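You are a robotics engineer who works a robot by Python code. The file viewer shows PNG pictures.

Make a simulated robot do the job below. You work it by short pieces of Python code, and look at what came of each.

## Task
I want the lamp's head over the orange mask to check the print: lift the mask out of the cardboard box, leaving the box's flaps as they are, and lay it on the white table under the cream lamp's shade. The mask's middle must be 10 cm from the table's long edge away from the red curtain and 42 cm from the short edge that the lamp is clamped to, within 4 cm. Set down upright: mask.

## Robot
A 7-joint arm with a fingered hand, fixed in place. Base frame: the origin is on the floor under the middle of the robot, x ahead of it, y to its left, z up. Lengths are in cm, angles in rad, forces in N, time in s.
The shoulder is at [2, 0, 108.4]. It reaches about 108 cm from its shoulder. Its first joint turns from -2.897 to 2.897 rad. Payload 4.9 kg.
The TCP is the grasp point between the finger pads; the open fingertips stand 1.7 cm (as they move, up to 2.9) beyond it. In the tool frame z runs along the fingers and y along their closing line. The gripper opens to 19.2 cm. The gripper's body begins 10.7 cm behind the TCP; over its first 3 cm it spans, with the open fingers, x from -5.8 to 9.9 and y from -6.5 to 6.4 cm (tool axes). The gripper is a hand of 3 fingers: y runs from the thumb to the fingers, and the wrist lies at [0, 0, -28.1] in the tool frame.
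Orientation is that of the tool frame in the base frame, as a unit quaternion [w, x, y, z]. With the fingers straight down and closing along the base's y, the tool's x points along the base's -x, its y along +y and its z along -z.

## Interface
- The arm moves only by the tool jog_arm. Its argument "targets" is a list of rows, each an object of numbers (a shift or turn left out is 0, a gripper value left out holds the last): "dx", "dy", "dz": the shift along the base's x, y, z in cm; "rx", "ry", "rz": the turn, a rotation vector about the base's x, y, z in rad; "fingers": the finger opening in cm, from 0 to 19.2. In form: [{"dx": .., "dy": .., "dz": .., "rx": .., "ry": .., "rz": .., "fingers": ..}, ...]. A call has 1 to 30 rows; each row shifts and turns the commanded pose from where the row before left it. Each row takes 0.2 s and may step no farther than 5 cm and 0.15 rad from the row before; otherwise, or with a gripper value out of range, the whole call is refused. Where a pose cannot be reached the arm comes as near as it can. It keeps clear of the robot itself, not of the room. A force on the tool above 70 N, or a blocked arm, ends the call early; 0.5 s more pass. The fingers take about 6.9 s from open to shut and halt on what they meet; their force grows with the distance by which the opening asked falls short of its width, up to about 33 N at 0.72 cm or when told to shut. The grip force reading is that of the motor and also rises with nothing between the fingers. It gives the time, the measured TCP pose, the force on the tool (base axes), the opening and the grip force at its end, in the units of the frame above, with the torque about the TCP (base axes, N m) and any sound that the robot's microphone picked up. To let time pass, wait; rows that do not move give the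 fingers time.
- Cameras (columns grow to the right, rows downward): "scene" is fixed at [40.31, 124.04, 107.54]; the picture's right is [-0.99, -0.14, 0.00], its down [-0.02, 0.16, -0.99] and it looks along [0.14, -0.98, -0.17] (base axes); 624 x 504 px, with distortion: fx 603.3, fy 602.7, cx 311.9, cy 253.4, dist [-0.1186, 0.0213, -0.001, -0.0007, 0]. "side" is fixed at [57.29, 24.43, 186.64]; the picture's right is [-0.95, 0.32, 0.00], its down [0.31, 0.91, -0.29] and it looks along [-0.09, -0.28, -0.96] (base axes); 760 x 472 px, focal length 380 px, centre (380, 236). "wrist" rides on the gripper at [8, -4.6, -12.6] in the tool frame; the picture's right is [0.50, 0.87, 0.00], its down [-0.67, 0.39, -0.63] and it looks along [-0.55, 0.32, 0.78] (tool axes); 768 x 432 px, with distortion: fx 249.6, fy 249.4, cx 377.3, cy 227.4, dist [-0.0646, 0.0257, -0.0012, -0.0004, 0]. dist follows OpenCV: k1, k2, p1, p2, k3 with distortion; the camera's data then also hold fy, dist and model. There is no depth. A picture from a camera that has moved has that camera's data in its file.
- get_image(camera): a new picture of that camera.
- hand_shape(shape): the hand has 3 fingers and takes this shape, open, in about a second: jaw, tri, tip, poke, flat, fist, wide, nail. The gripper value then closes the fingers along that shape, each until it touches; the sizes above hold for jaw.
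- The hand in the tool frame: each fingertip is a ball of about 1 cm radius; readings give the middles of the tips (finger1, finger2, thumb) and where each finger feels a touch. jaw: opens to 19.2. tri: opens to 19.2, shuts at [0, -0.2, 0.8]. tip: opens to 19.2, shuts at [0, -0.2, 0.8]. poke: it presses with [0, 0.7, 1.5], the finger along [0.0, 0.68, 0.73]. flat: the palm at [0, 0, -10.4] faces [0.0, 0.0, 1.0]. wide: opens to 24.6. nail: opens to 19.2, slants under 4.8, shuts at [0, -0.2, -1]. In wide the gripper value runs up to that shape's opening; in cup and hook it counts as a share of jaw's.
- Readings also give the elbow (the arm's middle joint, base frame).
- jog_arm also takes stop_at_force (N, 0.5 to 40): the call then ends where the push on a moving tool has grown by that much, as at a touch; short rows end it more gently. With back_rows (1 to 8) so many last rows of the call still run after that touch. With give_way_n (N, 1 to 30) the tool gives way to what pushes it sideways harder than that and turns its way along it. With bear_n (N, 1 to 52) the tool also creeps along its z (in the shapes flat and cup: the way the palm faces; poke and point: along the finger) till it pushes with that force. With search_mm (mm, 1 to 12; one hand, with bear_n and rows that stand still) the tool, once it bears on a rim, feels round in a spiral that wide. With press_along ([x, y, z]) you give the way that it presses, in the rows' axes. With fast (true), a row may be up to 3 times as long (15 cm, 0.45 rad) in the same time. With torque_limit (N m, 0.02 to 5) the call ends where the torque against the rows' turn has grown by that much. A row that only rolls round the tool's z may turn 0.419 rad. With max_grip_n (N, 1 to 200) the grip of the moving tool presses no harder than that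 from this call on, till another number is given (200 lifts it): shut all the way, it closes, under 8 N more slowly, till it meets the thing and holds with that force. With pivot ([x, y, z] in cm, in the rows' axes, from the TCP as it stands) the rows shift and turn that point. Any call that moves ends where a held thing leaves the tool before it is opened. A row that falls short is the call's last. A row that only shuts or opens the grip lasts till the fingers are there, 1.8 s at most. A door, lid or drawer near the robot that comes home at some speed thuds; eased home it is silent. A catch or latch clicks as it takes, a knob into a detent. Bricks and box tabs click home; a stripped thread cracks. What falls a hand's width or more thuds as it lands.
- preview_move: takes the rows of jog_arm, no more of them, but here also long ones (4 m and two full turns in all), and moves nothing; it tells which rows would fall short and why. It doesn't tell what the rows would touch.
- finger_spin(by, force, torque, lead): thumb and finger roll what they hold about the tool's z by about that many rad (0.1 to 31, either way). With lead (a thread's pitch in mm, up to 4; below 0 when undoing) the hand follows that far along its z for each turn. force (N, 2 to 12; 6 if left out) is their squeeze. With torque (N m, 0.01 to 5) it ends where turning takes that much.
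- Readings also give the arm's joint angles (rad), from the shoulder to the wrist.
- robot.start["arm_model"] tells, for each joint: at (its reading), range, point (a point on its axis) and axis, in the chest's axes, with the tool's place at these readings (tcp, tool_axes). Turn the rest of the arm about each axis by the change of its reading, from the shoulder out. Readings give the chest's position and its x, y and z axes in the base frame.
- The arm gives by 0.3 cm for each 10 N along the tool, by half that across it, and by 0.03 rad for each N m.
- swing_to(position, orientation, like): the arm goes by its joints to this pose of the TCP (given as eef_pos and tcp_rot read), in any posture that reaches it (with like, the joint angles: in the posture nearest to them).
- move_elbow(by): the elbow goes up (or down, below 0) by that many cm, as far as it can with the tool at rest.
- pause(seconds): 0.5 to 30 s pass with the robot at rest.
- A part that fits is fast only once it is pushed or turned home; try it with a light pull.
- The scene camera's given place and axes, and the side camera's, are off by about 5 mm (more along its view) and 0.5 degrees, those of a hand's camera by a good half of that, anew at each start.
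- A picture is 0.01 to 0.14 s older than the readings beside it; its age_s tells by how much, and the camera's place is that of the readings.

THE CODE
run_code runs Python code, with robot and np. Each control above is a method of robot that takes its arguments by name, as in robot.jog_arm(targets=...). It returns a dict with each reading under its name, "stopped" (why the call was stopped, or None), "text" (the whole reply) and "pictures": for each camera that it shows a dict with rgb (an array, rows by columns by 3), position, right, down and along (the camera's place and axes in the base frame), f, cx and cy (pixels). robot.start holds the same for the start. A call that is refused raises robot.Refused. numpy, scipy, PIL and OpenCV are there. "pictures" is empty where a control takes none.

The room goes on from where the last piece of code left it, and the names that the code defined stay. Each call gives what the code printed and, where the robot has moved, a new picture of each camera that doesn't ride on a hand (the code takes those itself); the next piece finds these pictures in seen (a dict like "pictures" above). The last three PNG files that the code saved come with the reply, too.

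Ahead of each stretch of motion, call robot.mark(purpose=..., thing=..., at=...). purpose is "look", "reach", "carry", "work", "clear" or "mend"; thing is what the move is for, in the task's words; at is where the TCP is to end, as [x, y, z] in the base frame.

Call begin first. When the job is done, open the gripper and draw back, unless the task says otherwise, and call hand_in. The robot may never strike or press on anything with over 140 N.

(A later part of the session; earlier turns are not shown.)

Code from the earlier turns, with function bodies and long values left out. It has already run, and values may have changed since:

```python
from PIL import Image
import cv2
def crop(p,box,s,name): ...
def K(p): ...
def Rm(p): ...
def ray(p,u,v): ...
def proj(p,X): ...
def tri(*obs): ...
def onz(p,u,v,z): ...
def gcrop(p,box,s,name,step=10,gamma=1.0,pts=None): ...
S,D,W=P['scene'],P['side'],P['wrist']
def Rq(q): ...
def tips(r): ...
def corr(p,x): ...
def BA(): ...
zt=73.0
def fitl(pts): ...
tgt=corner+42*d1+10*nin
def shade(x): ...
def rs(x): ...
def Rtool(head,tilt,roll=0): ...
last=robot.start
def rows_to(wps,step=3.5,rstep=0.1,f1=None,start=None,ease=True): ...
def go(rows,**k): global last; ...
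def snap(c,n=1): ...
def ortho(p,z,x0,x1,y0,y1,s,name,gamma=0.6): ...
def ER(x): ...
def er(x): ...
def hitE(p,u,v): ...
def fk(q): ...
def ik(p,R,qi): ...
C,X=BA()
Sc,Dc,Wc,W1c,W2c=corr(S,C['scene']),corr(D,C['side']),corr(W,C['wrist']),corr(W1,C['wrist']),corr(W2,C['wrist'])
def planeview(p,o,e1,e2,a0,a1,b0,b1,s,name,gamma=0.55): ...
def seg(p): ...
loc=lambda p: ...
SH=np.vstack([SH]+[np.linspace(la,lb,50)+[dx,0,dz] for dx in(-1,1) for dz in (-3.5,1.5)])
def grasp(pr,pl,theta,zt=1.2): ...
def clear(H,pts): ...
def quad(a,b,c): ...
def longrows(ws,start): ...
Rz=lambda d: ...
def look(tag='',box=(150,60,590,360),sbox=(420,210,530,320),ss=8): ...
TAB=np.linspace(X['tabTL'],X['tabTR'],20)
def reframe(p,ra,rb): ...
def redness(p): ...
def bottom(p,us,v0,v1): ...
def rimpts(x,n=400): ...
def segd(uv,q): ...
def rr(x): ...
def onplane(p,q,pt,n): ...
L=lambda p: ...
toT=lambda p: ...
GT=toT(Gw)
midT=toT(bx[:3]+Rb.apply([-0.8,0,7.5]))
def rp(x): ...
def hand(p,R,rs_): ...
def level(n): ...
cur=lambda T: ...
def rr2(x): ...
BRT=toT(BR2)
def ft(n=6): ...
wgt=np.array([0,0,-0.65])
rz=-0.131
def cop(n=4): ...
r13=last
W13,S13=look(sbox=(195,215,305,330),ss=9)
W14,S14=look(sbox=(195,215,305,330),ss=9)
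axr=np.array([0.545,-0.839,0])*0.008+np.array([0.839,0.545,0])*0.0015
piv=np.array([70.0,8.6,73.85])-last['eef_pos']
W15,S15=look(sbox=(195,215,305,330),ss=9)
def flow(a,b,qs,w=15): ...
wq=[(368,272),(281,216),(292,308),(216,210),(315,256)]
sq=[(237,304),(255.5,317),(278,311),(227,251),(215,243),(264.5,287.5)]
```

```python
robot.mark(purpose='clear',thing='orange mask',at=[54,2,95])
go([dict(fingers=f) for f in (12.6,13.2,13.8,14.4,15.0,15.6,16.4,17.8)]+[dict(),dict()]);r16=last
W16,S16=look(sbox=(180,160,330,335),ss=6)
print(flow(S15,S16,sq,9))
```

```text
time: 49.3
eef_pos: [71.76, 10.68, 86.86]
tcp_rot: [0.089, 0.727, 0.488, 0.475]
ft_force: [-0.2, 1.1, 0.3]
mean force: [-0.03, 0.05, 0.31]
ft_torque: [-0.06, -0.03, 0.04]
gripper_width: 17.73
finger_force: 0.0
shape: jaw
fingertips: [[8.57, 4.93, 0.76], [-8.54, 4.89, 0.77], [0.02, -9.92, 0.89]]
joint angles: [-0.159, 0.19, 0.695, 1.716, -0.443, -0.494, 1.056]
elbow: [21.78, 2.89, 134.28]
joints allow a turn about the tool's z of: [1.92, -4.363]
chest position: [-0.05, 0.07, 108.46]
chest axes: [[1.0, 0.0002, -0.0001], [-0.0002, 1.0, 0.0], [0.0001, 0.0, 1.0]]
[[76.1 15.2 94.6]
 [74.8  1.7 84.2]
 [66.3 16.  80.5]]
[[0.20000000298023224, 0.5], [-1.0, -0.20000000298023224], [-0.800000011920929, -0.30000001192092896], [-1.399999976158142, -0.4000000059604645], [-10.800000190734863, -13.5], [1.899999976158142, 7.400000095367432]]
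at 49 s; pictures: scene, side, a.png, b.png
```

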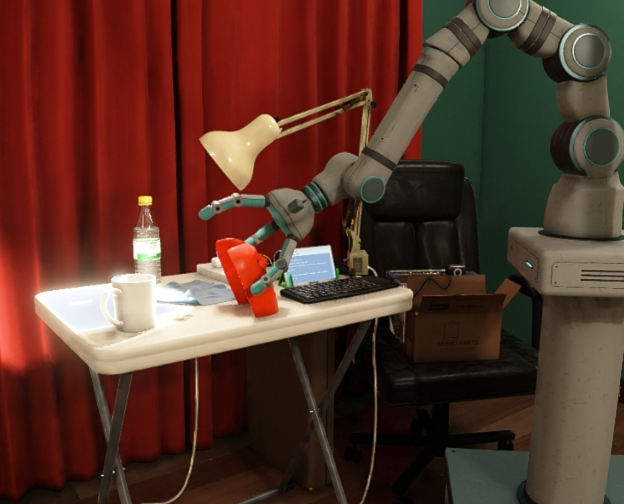

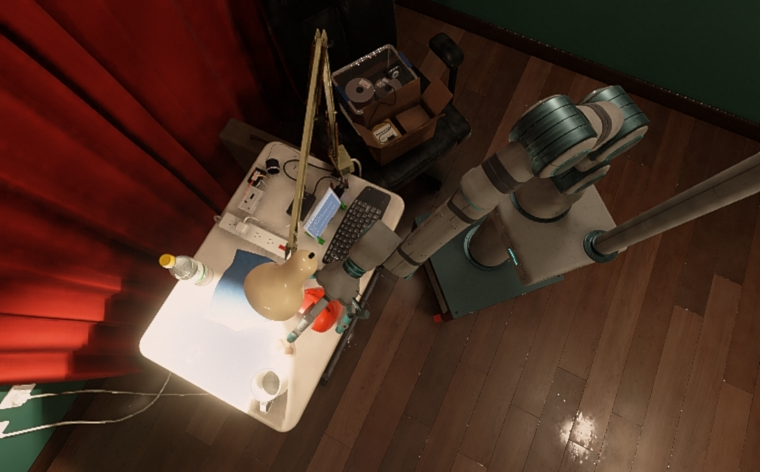

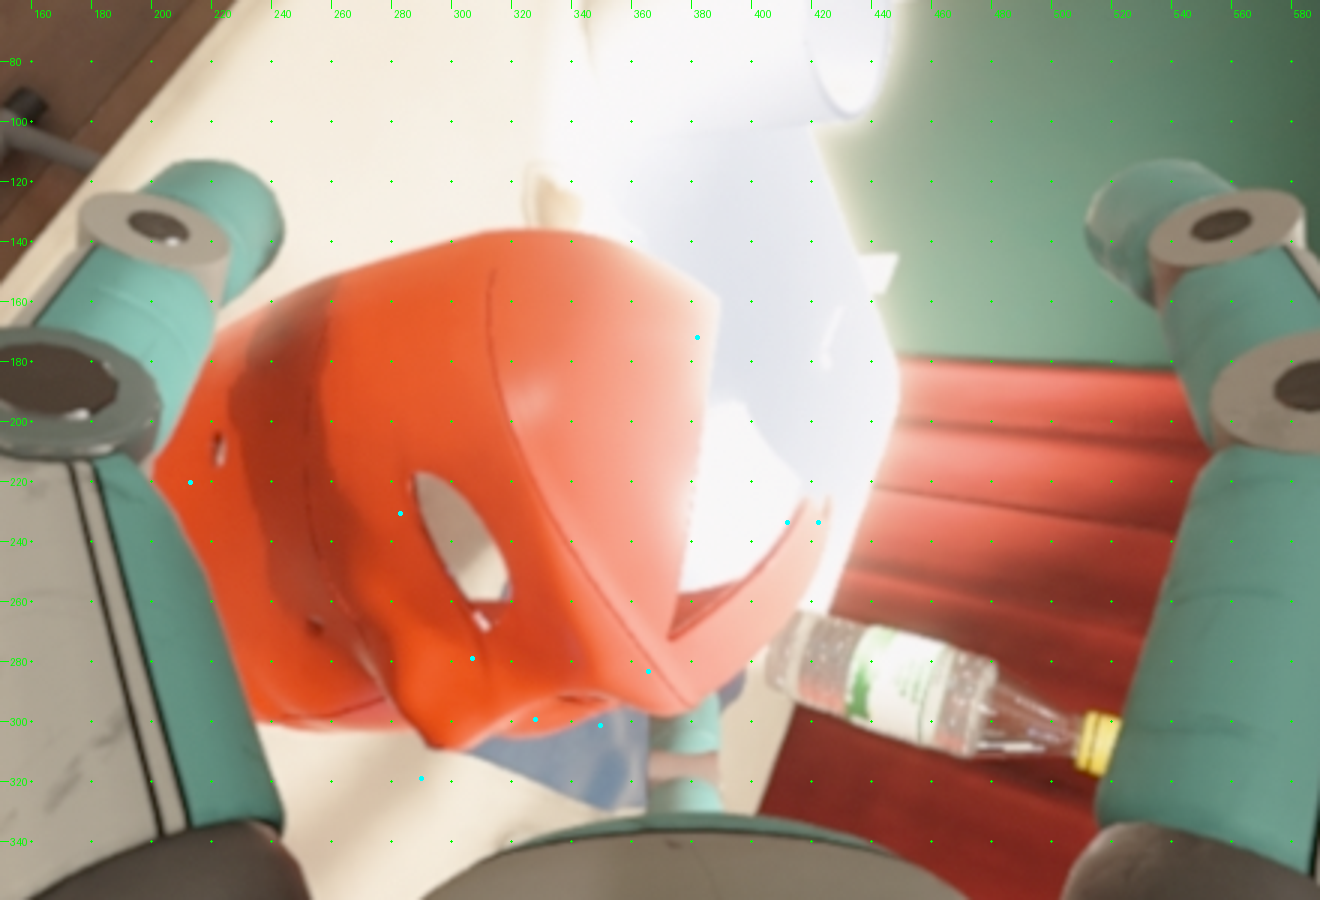

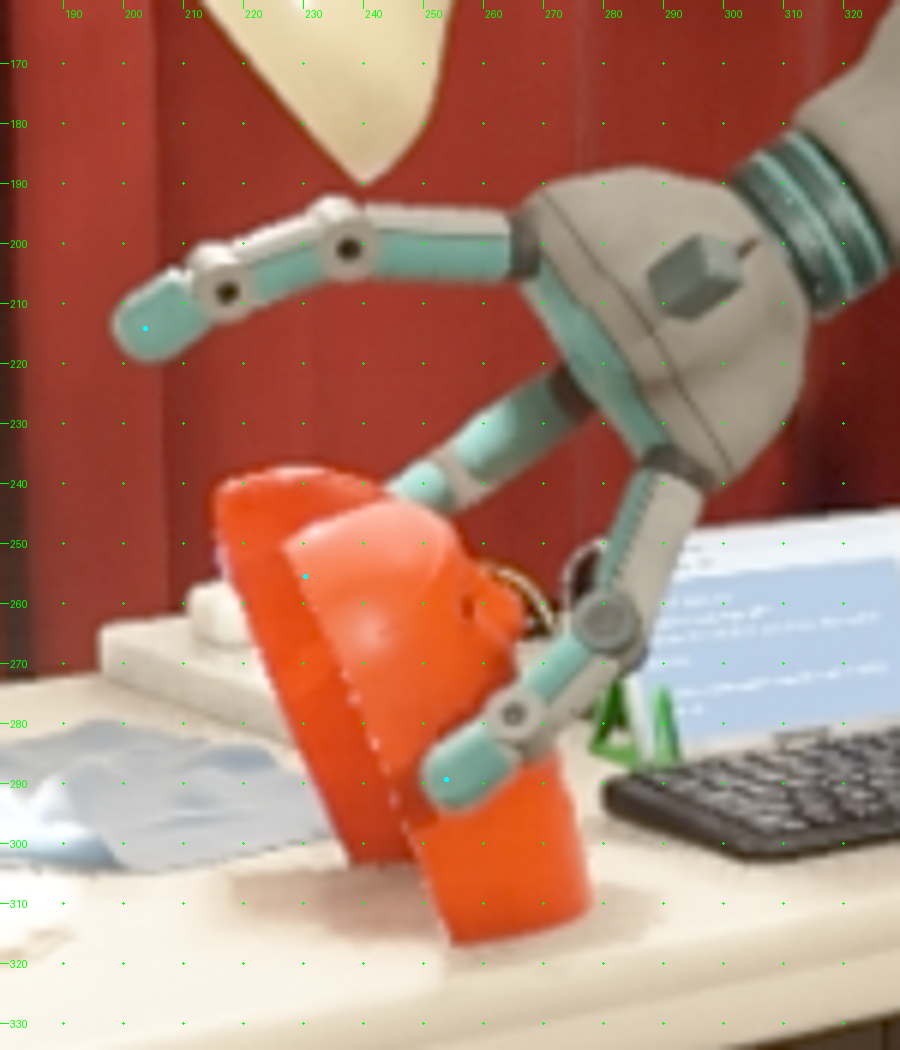

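```python
p=np.array(last['eef_pos']);R=Rq(last['tcp_rot']);bk=np.array([-0.85,-0.527,0])
Mw=np.array(r13['eef_pos'])+Rq(r13['tcp_rot']).apply(GT)
wps=[(p+bk*11,R),(p+bk*15+[-1,1,2.5],R),(np.array([52,3,96.]),R)]
rows=rows_to(wps,step=2.0)
q=p.copy();ok=True
for r_ in rows:
    q=q+[r_['dx'],r_['dy'],r_['dz']];H=hand(q,R,[9.9]*3);c=[float(clear(H,o_)[0]) for o_ in (SH,Mw,TAB)];print(q.round(1),c);ok&=c[0]>1.2 and c[1]>0.2 and c[2]>2
pv=robot.preview_move(targets=rows)['text'];print(pv,ok)
if ok and pv.startswith('every'):
    robot.mark(purpose='clear',thing='orange mask',at=[52,3,96])
    go(rows)
    S17=corr(snap('scene',4),C['scene']);D17=corr(snap('side',4),C['side']);W17=corr(snap('wrist',2),C['wrist'])
    mk=np.array([[*tgt,74],[*tgt,81.5]])
    gcrop(S17,(170,100,400,345),4,'a.png',20,1,mk);gcrop(D17,(230,180,420,380),5,'b.png',20,1,mk);gcrop(W17,(0,0,768,432),2,'c.png',40,1,mk)
```

```text
[70.9 10.2 86.9] [3.0, 0.9, 14.5]
[69.3  9.1 86.9] [3.3, 1.5, 13.4]
[67.6  8.1 86.9] [3.8, 2.4, 12.4]
[66.   7.1 86.9] [4.2, 3.6, 11.4]
[64.4  6.1 86.9] [4.8, 4.8, 10.5]
[62.7  5.1 86.9] [5.3, 5.7, 9.7]
[61.1  4.5 87.6] [5.7, 7.0, 9.7]
[59.4  4.1 88.6] [6.3, 8.7, 10.1]
[57.8  3.8 89.6] [7.1, 10.4, 10.8]
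[56.5  3.6 91. ] [7.8, 12.4, 12.0]
[55.2  3.4 92.4] [8.6, 14.3, 13.3]
[53.9  3.3 93.9] [9.3, 16.0, 14.6]
[52.6  3.1 95.3] [9.1, 17.5, 16.0]
[52.  3. 96.] [9.0, 18.3, 16.7]
every row is in reach
fingertips at the last pose, as now bent (base frame): [[56.3, 7.6, 103.8], [55.1, -6.0, 93.5], [46.5, 8.3, 89.8]] True
time: 52.5
eef_pos: [51.96, 2.97, 96.02]
tcp_rot: [0.092, 0.728, 0.488, 0.474]
ft_force: [-0.4, -0.4, 0.5]
ft_torque: [0.0, -0.03, 0.03]
gripper_width: 17.74
finger_force: 0.0
shape: jaw
fingertips: [[8.57, 4.93, 0.76], [-8.54, 4.89, 0.77], [0.02, -9.92, 0.89]]
joint angles: [0.056, -0.473, 0.616, 2.431, -0.812, -0.538, 1.271]
elbow: [0.19, 0.28, 141.75]
joints allow a turn about the tool's z of: [1.745, -5.061]
chest position: [-0.06, 0.07, 108.46]
chest axes: [[1.0, 0.0002, 0.0], [-0.0002, 1.0, 0.0], [0.0, 0.0, 1.0]]
at 53 s; pictures: scene, side, a.png, b.png, c.png
```

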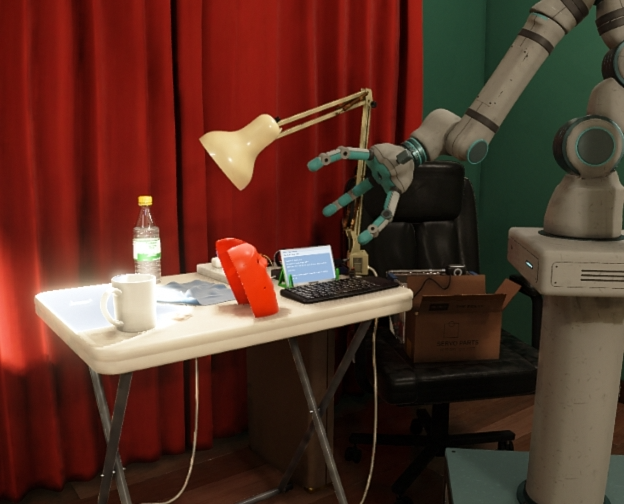

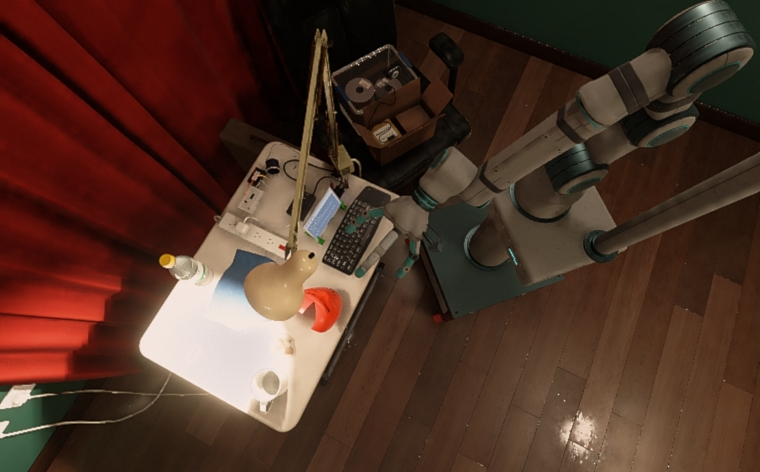

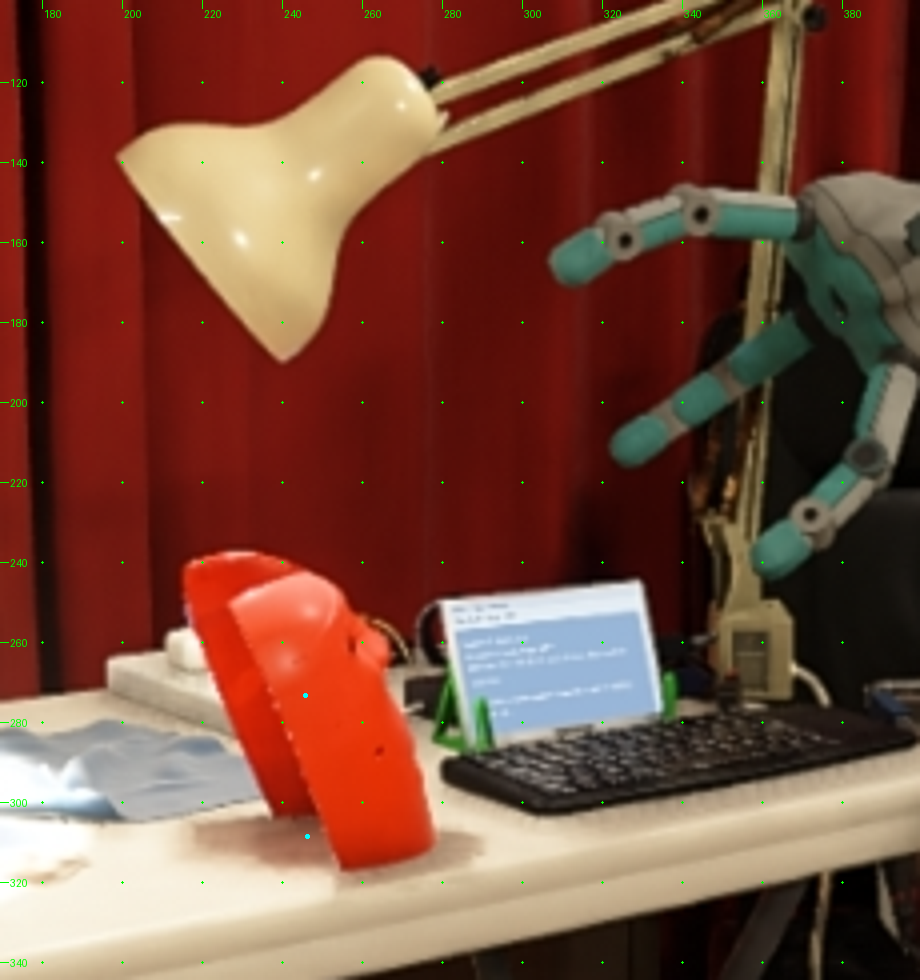

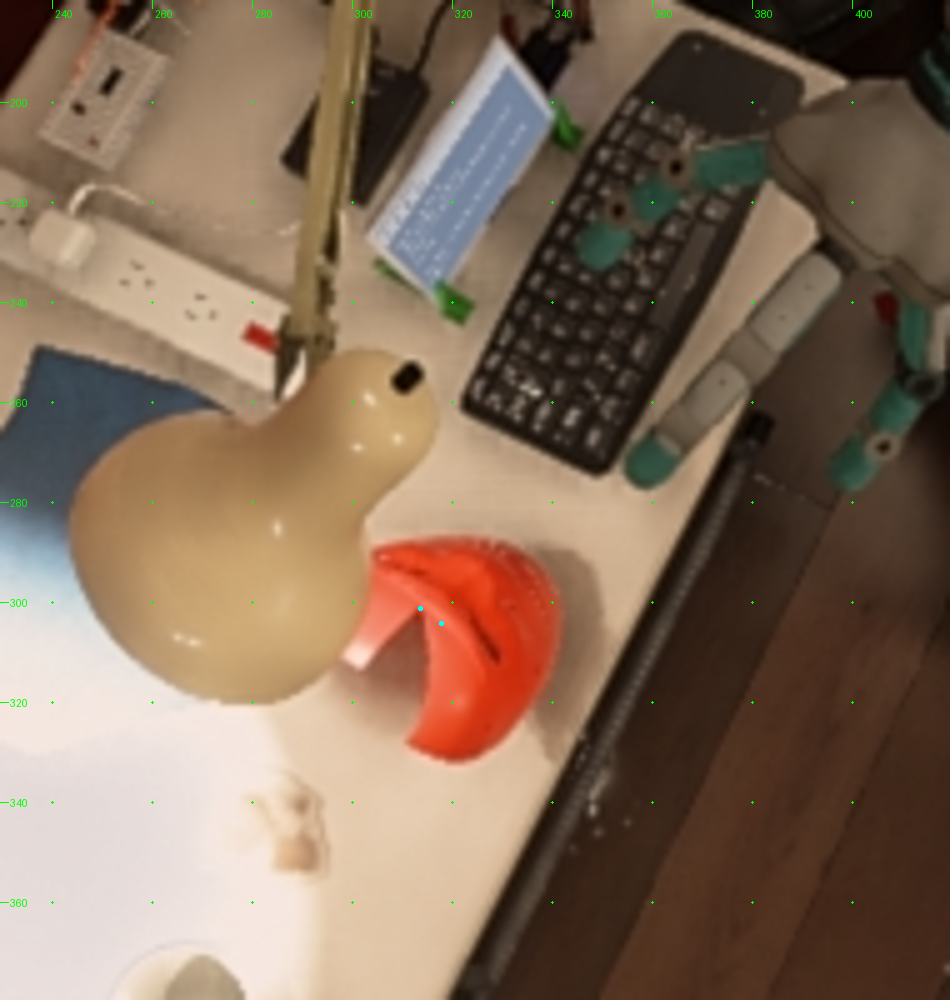

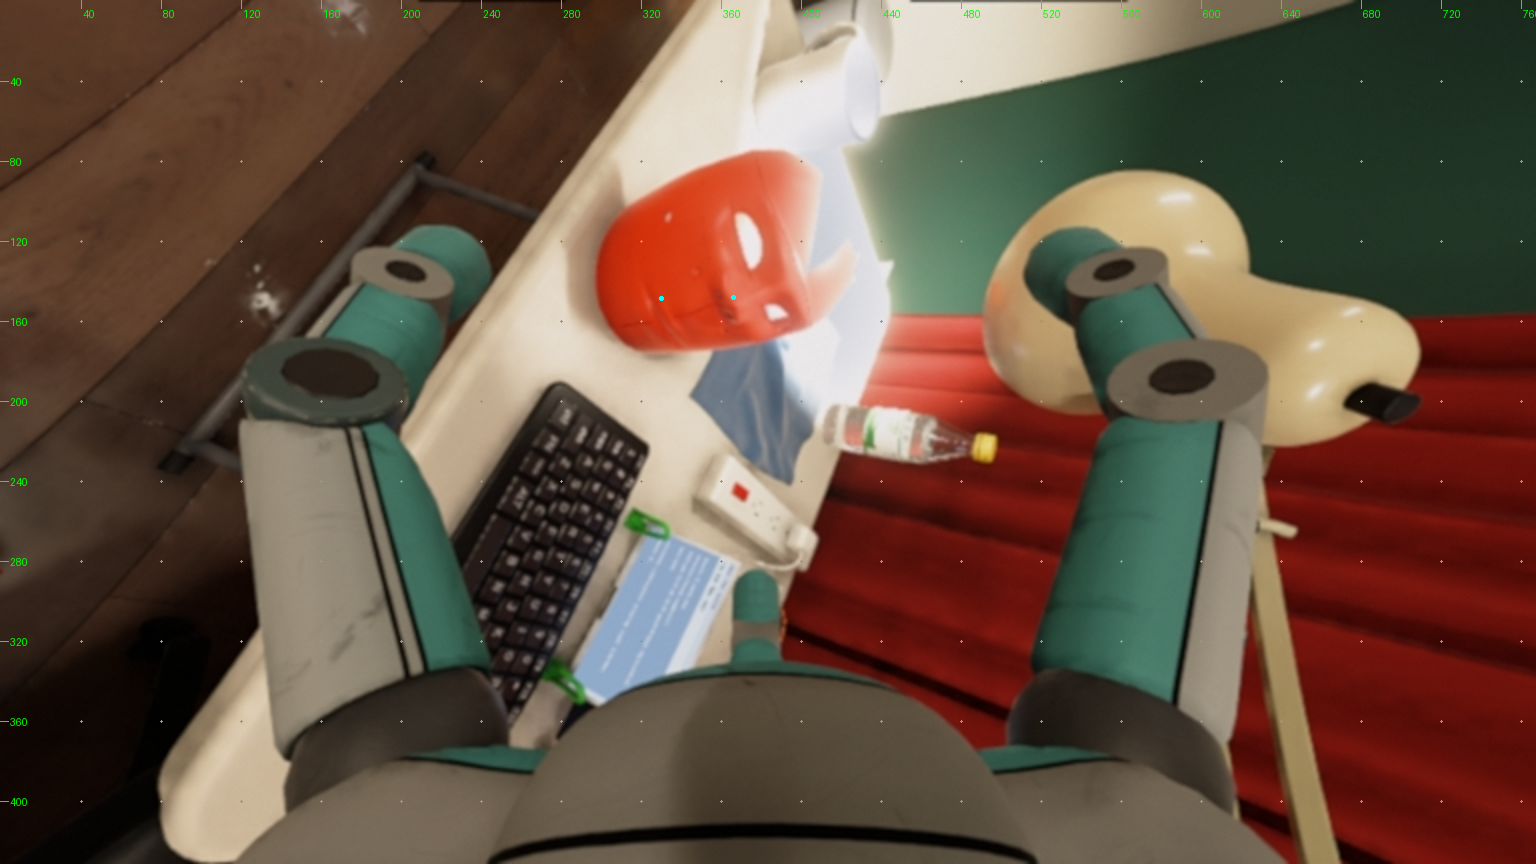

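```python
robot.pause(seconds=3)
S18=corr(snap('scene',4),C['scene']);D18=corr(snap('side',4),C['side'])
print('mask drift px',flow(S17,S18,sq,9))
print('flaps/lamp px',flow(S,S18,[(422.5,295.5),(506.5,293.7),(521,286),(505.5,278),(406.5,277),(240,189),(199,139)],9),flow(D,D18,[(452.5,95.5),(445,114),(387.7,146.7),(367,143)],9))
longp=[onz(Dc,*q,zt) for q in [(399,220.5),(377.5,262),(366.5,284),(346,325),(320,377),(300,417)]]
shortp=[onz(Dc,*q,73.5) for q in [(353,175),(375,185),(392,192.5),(290,144),(320,159)]]
c1,e1=fitl(longp);c2,e2=fitl(shortp)
dist=lambda p,c,d:abs((p[0]-c[0])*d[1]-(p[1]-c[1])*d[0])
m1=np.array(r13['eef_pos'])+Rq(r13['tcp_rot']).apply(midT)
notch=tri((D17,313.5,301),(W17,403.5,140))[0]
for n,m in (('middle',m1),('notch',notch)): print(n,m.round(1),'long edge',round(dist(m,c1,e1),1),'short edge',round(dist(m,c2,e2),1))
Image.fromarray(np.hstack([S['rgb'][240:380,380:540],S18['rgb'][240:380,380:540]])).resize((1280,560),Image.LANCZOS).save('a.png')
```

```text
mask drift px [[-0.0, -0.0], [-0.0, 0.0], [0.0, -0.10000000149011612], [-0.0, 0.0], [0.0, 0.0], [0.0, -0.0]]
flaps/lamp px [[-0.30000001192092896, 0.20000000298023224], [0.0, -0.4000000059604645], [-0.30000001192092896, 0.10000000149011612], [0.0, 0.10000000149011612], [-0.10000000149011612, -0.0], [0.0, -0.20000000298023224], [0.0, 0.0]] [[-0.10000000149011612, -0.10000000149011612], [-0.30000001192092896, 0.20000000298023224], [0.4000000059604645, -0.30000001192092896], [0.0, 0.4000000059604645]]
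[ 0.1  -0.08 -0.06 -0.02  0.01  0.04]
[ 0.18  0.03 -0.16 -0.13  0.09]
middle [69.3  7.8 81.4] long edge 8.6 short edge 42.0
notch [69.4  7.6 88.3] long edge 8.8 short edge 41.9
at 56 s; pictures: scene, side, a.png
```

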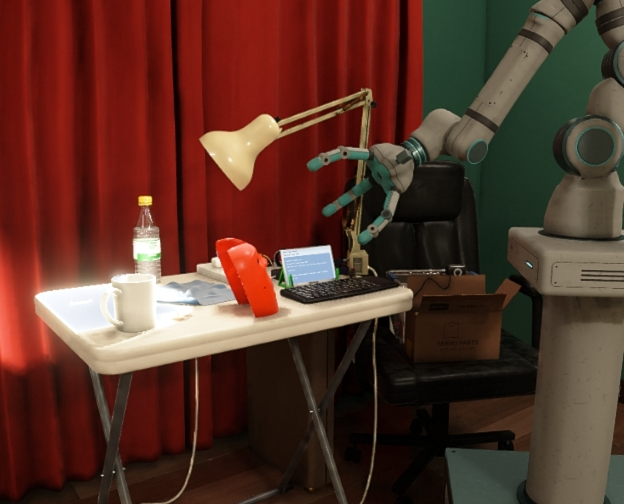

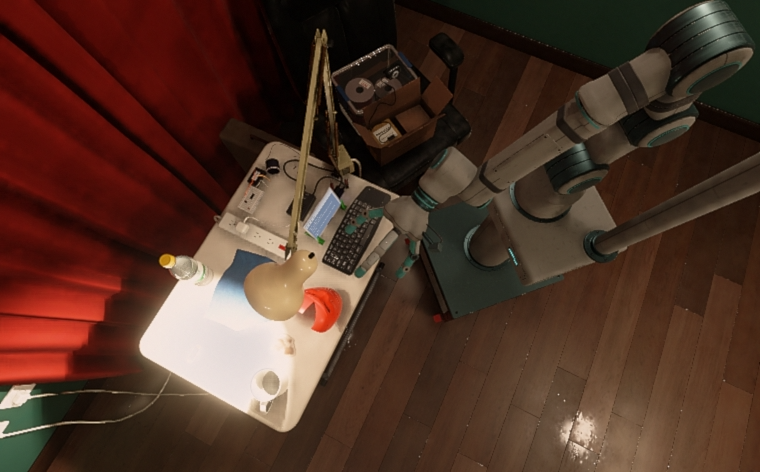

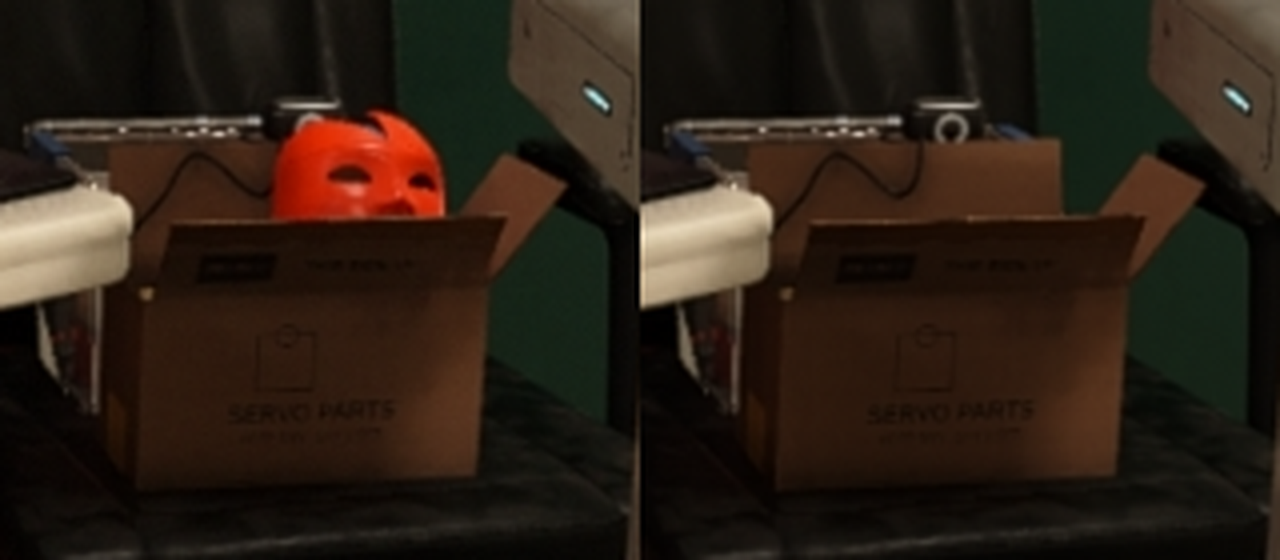

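Request:
hand_in()

```text
Handed in.
```

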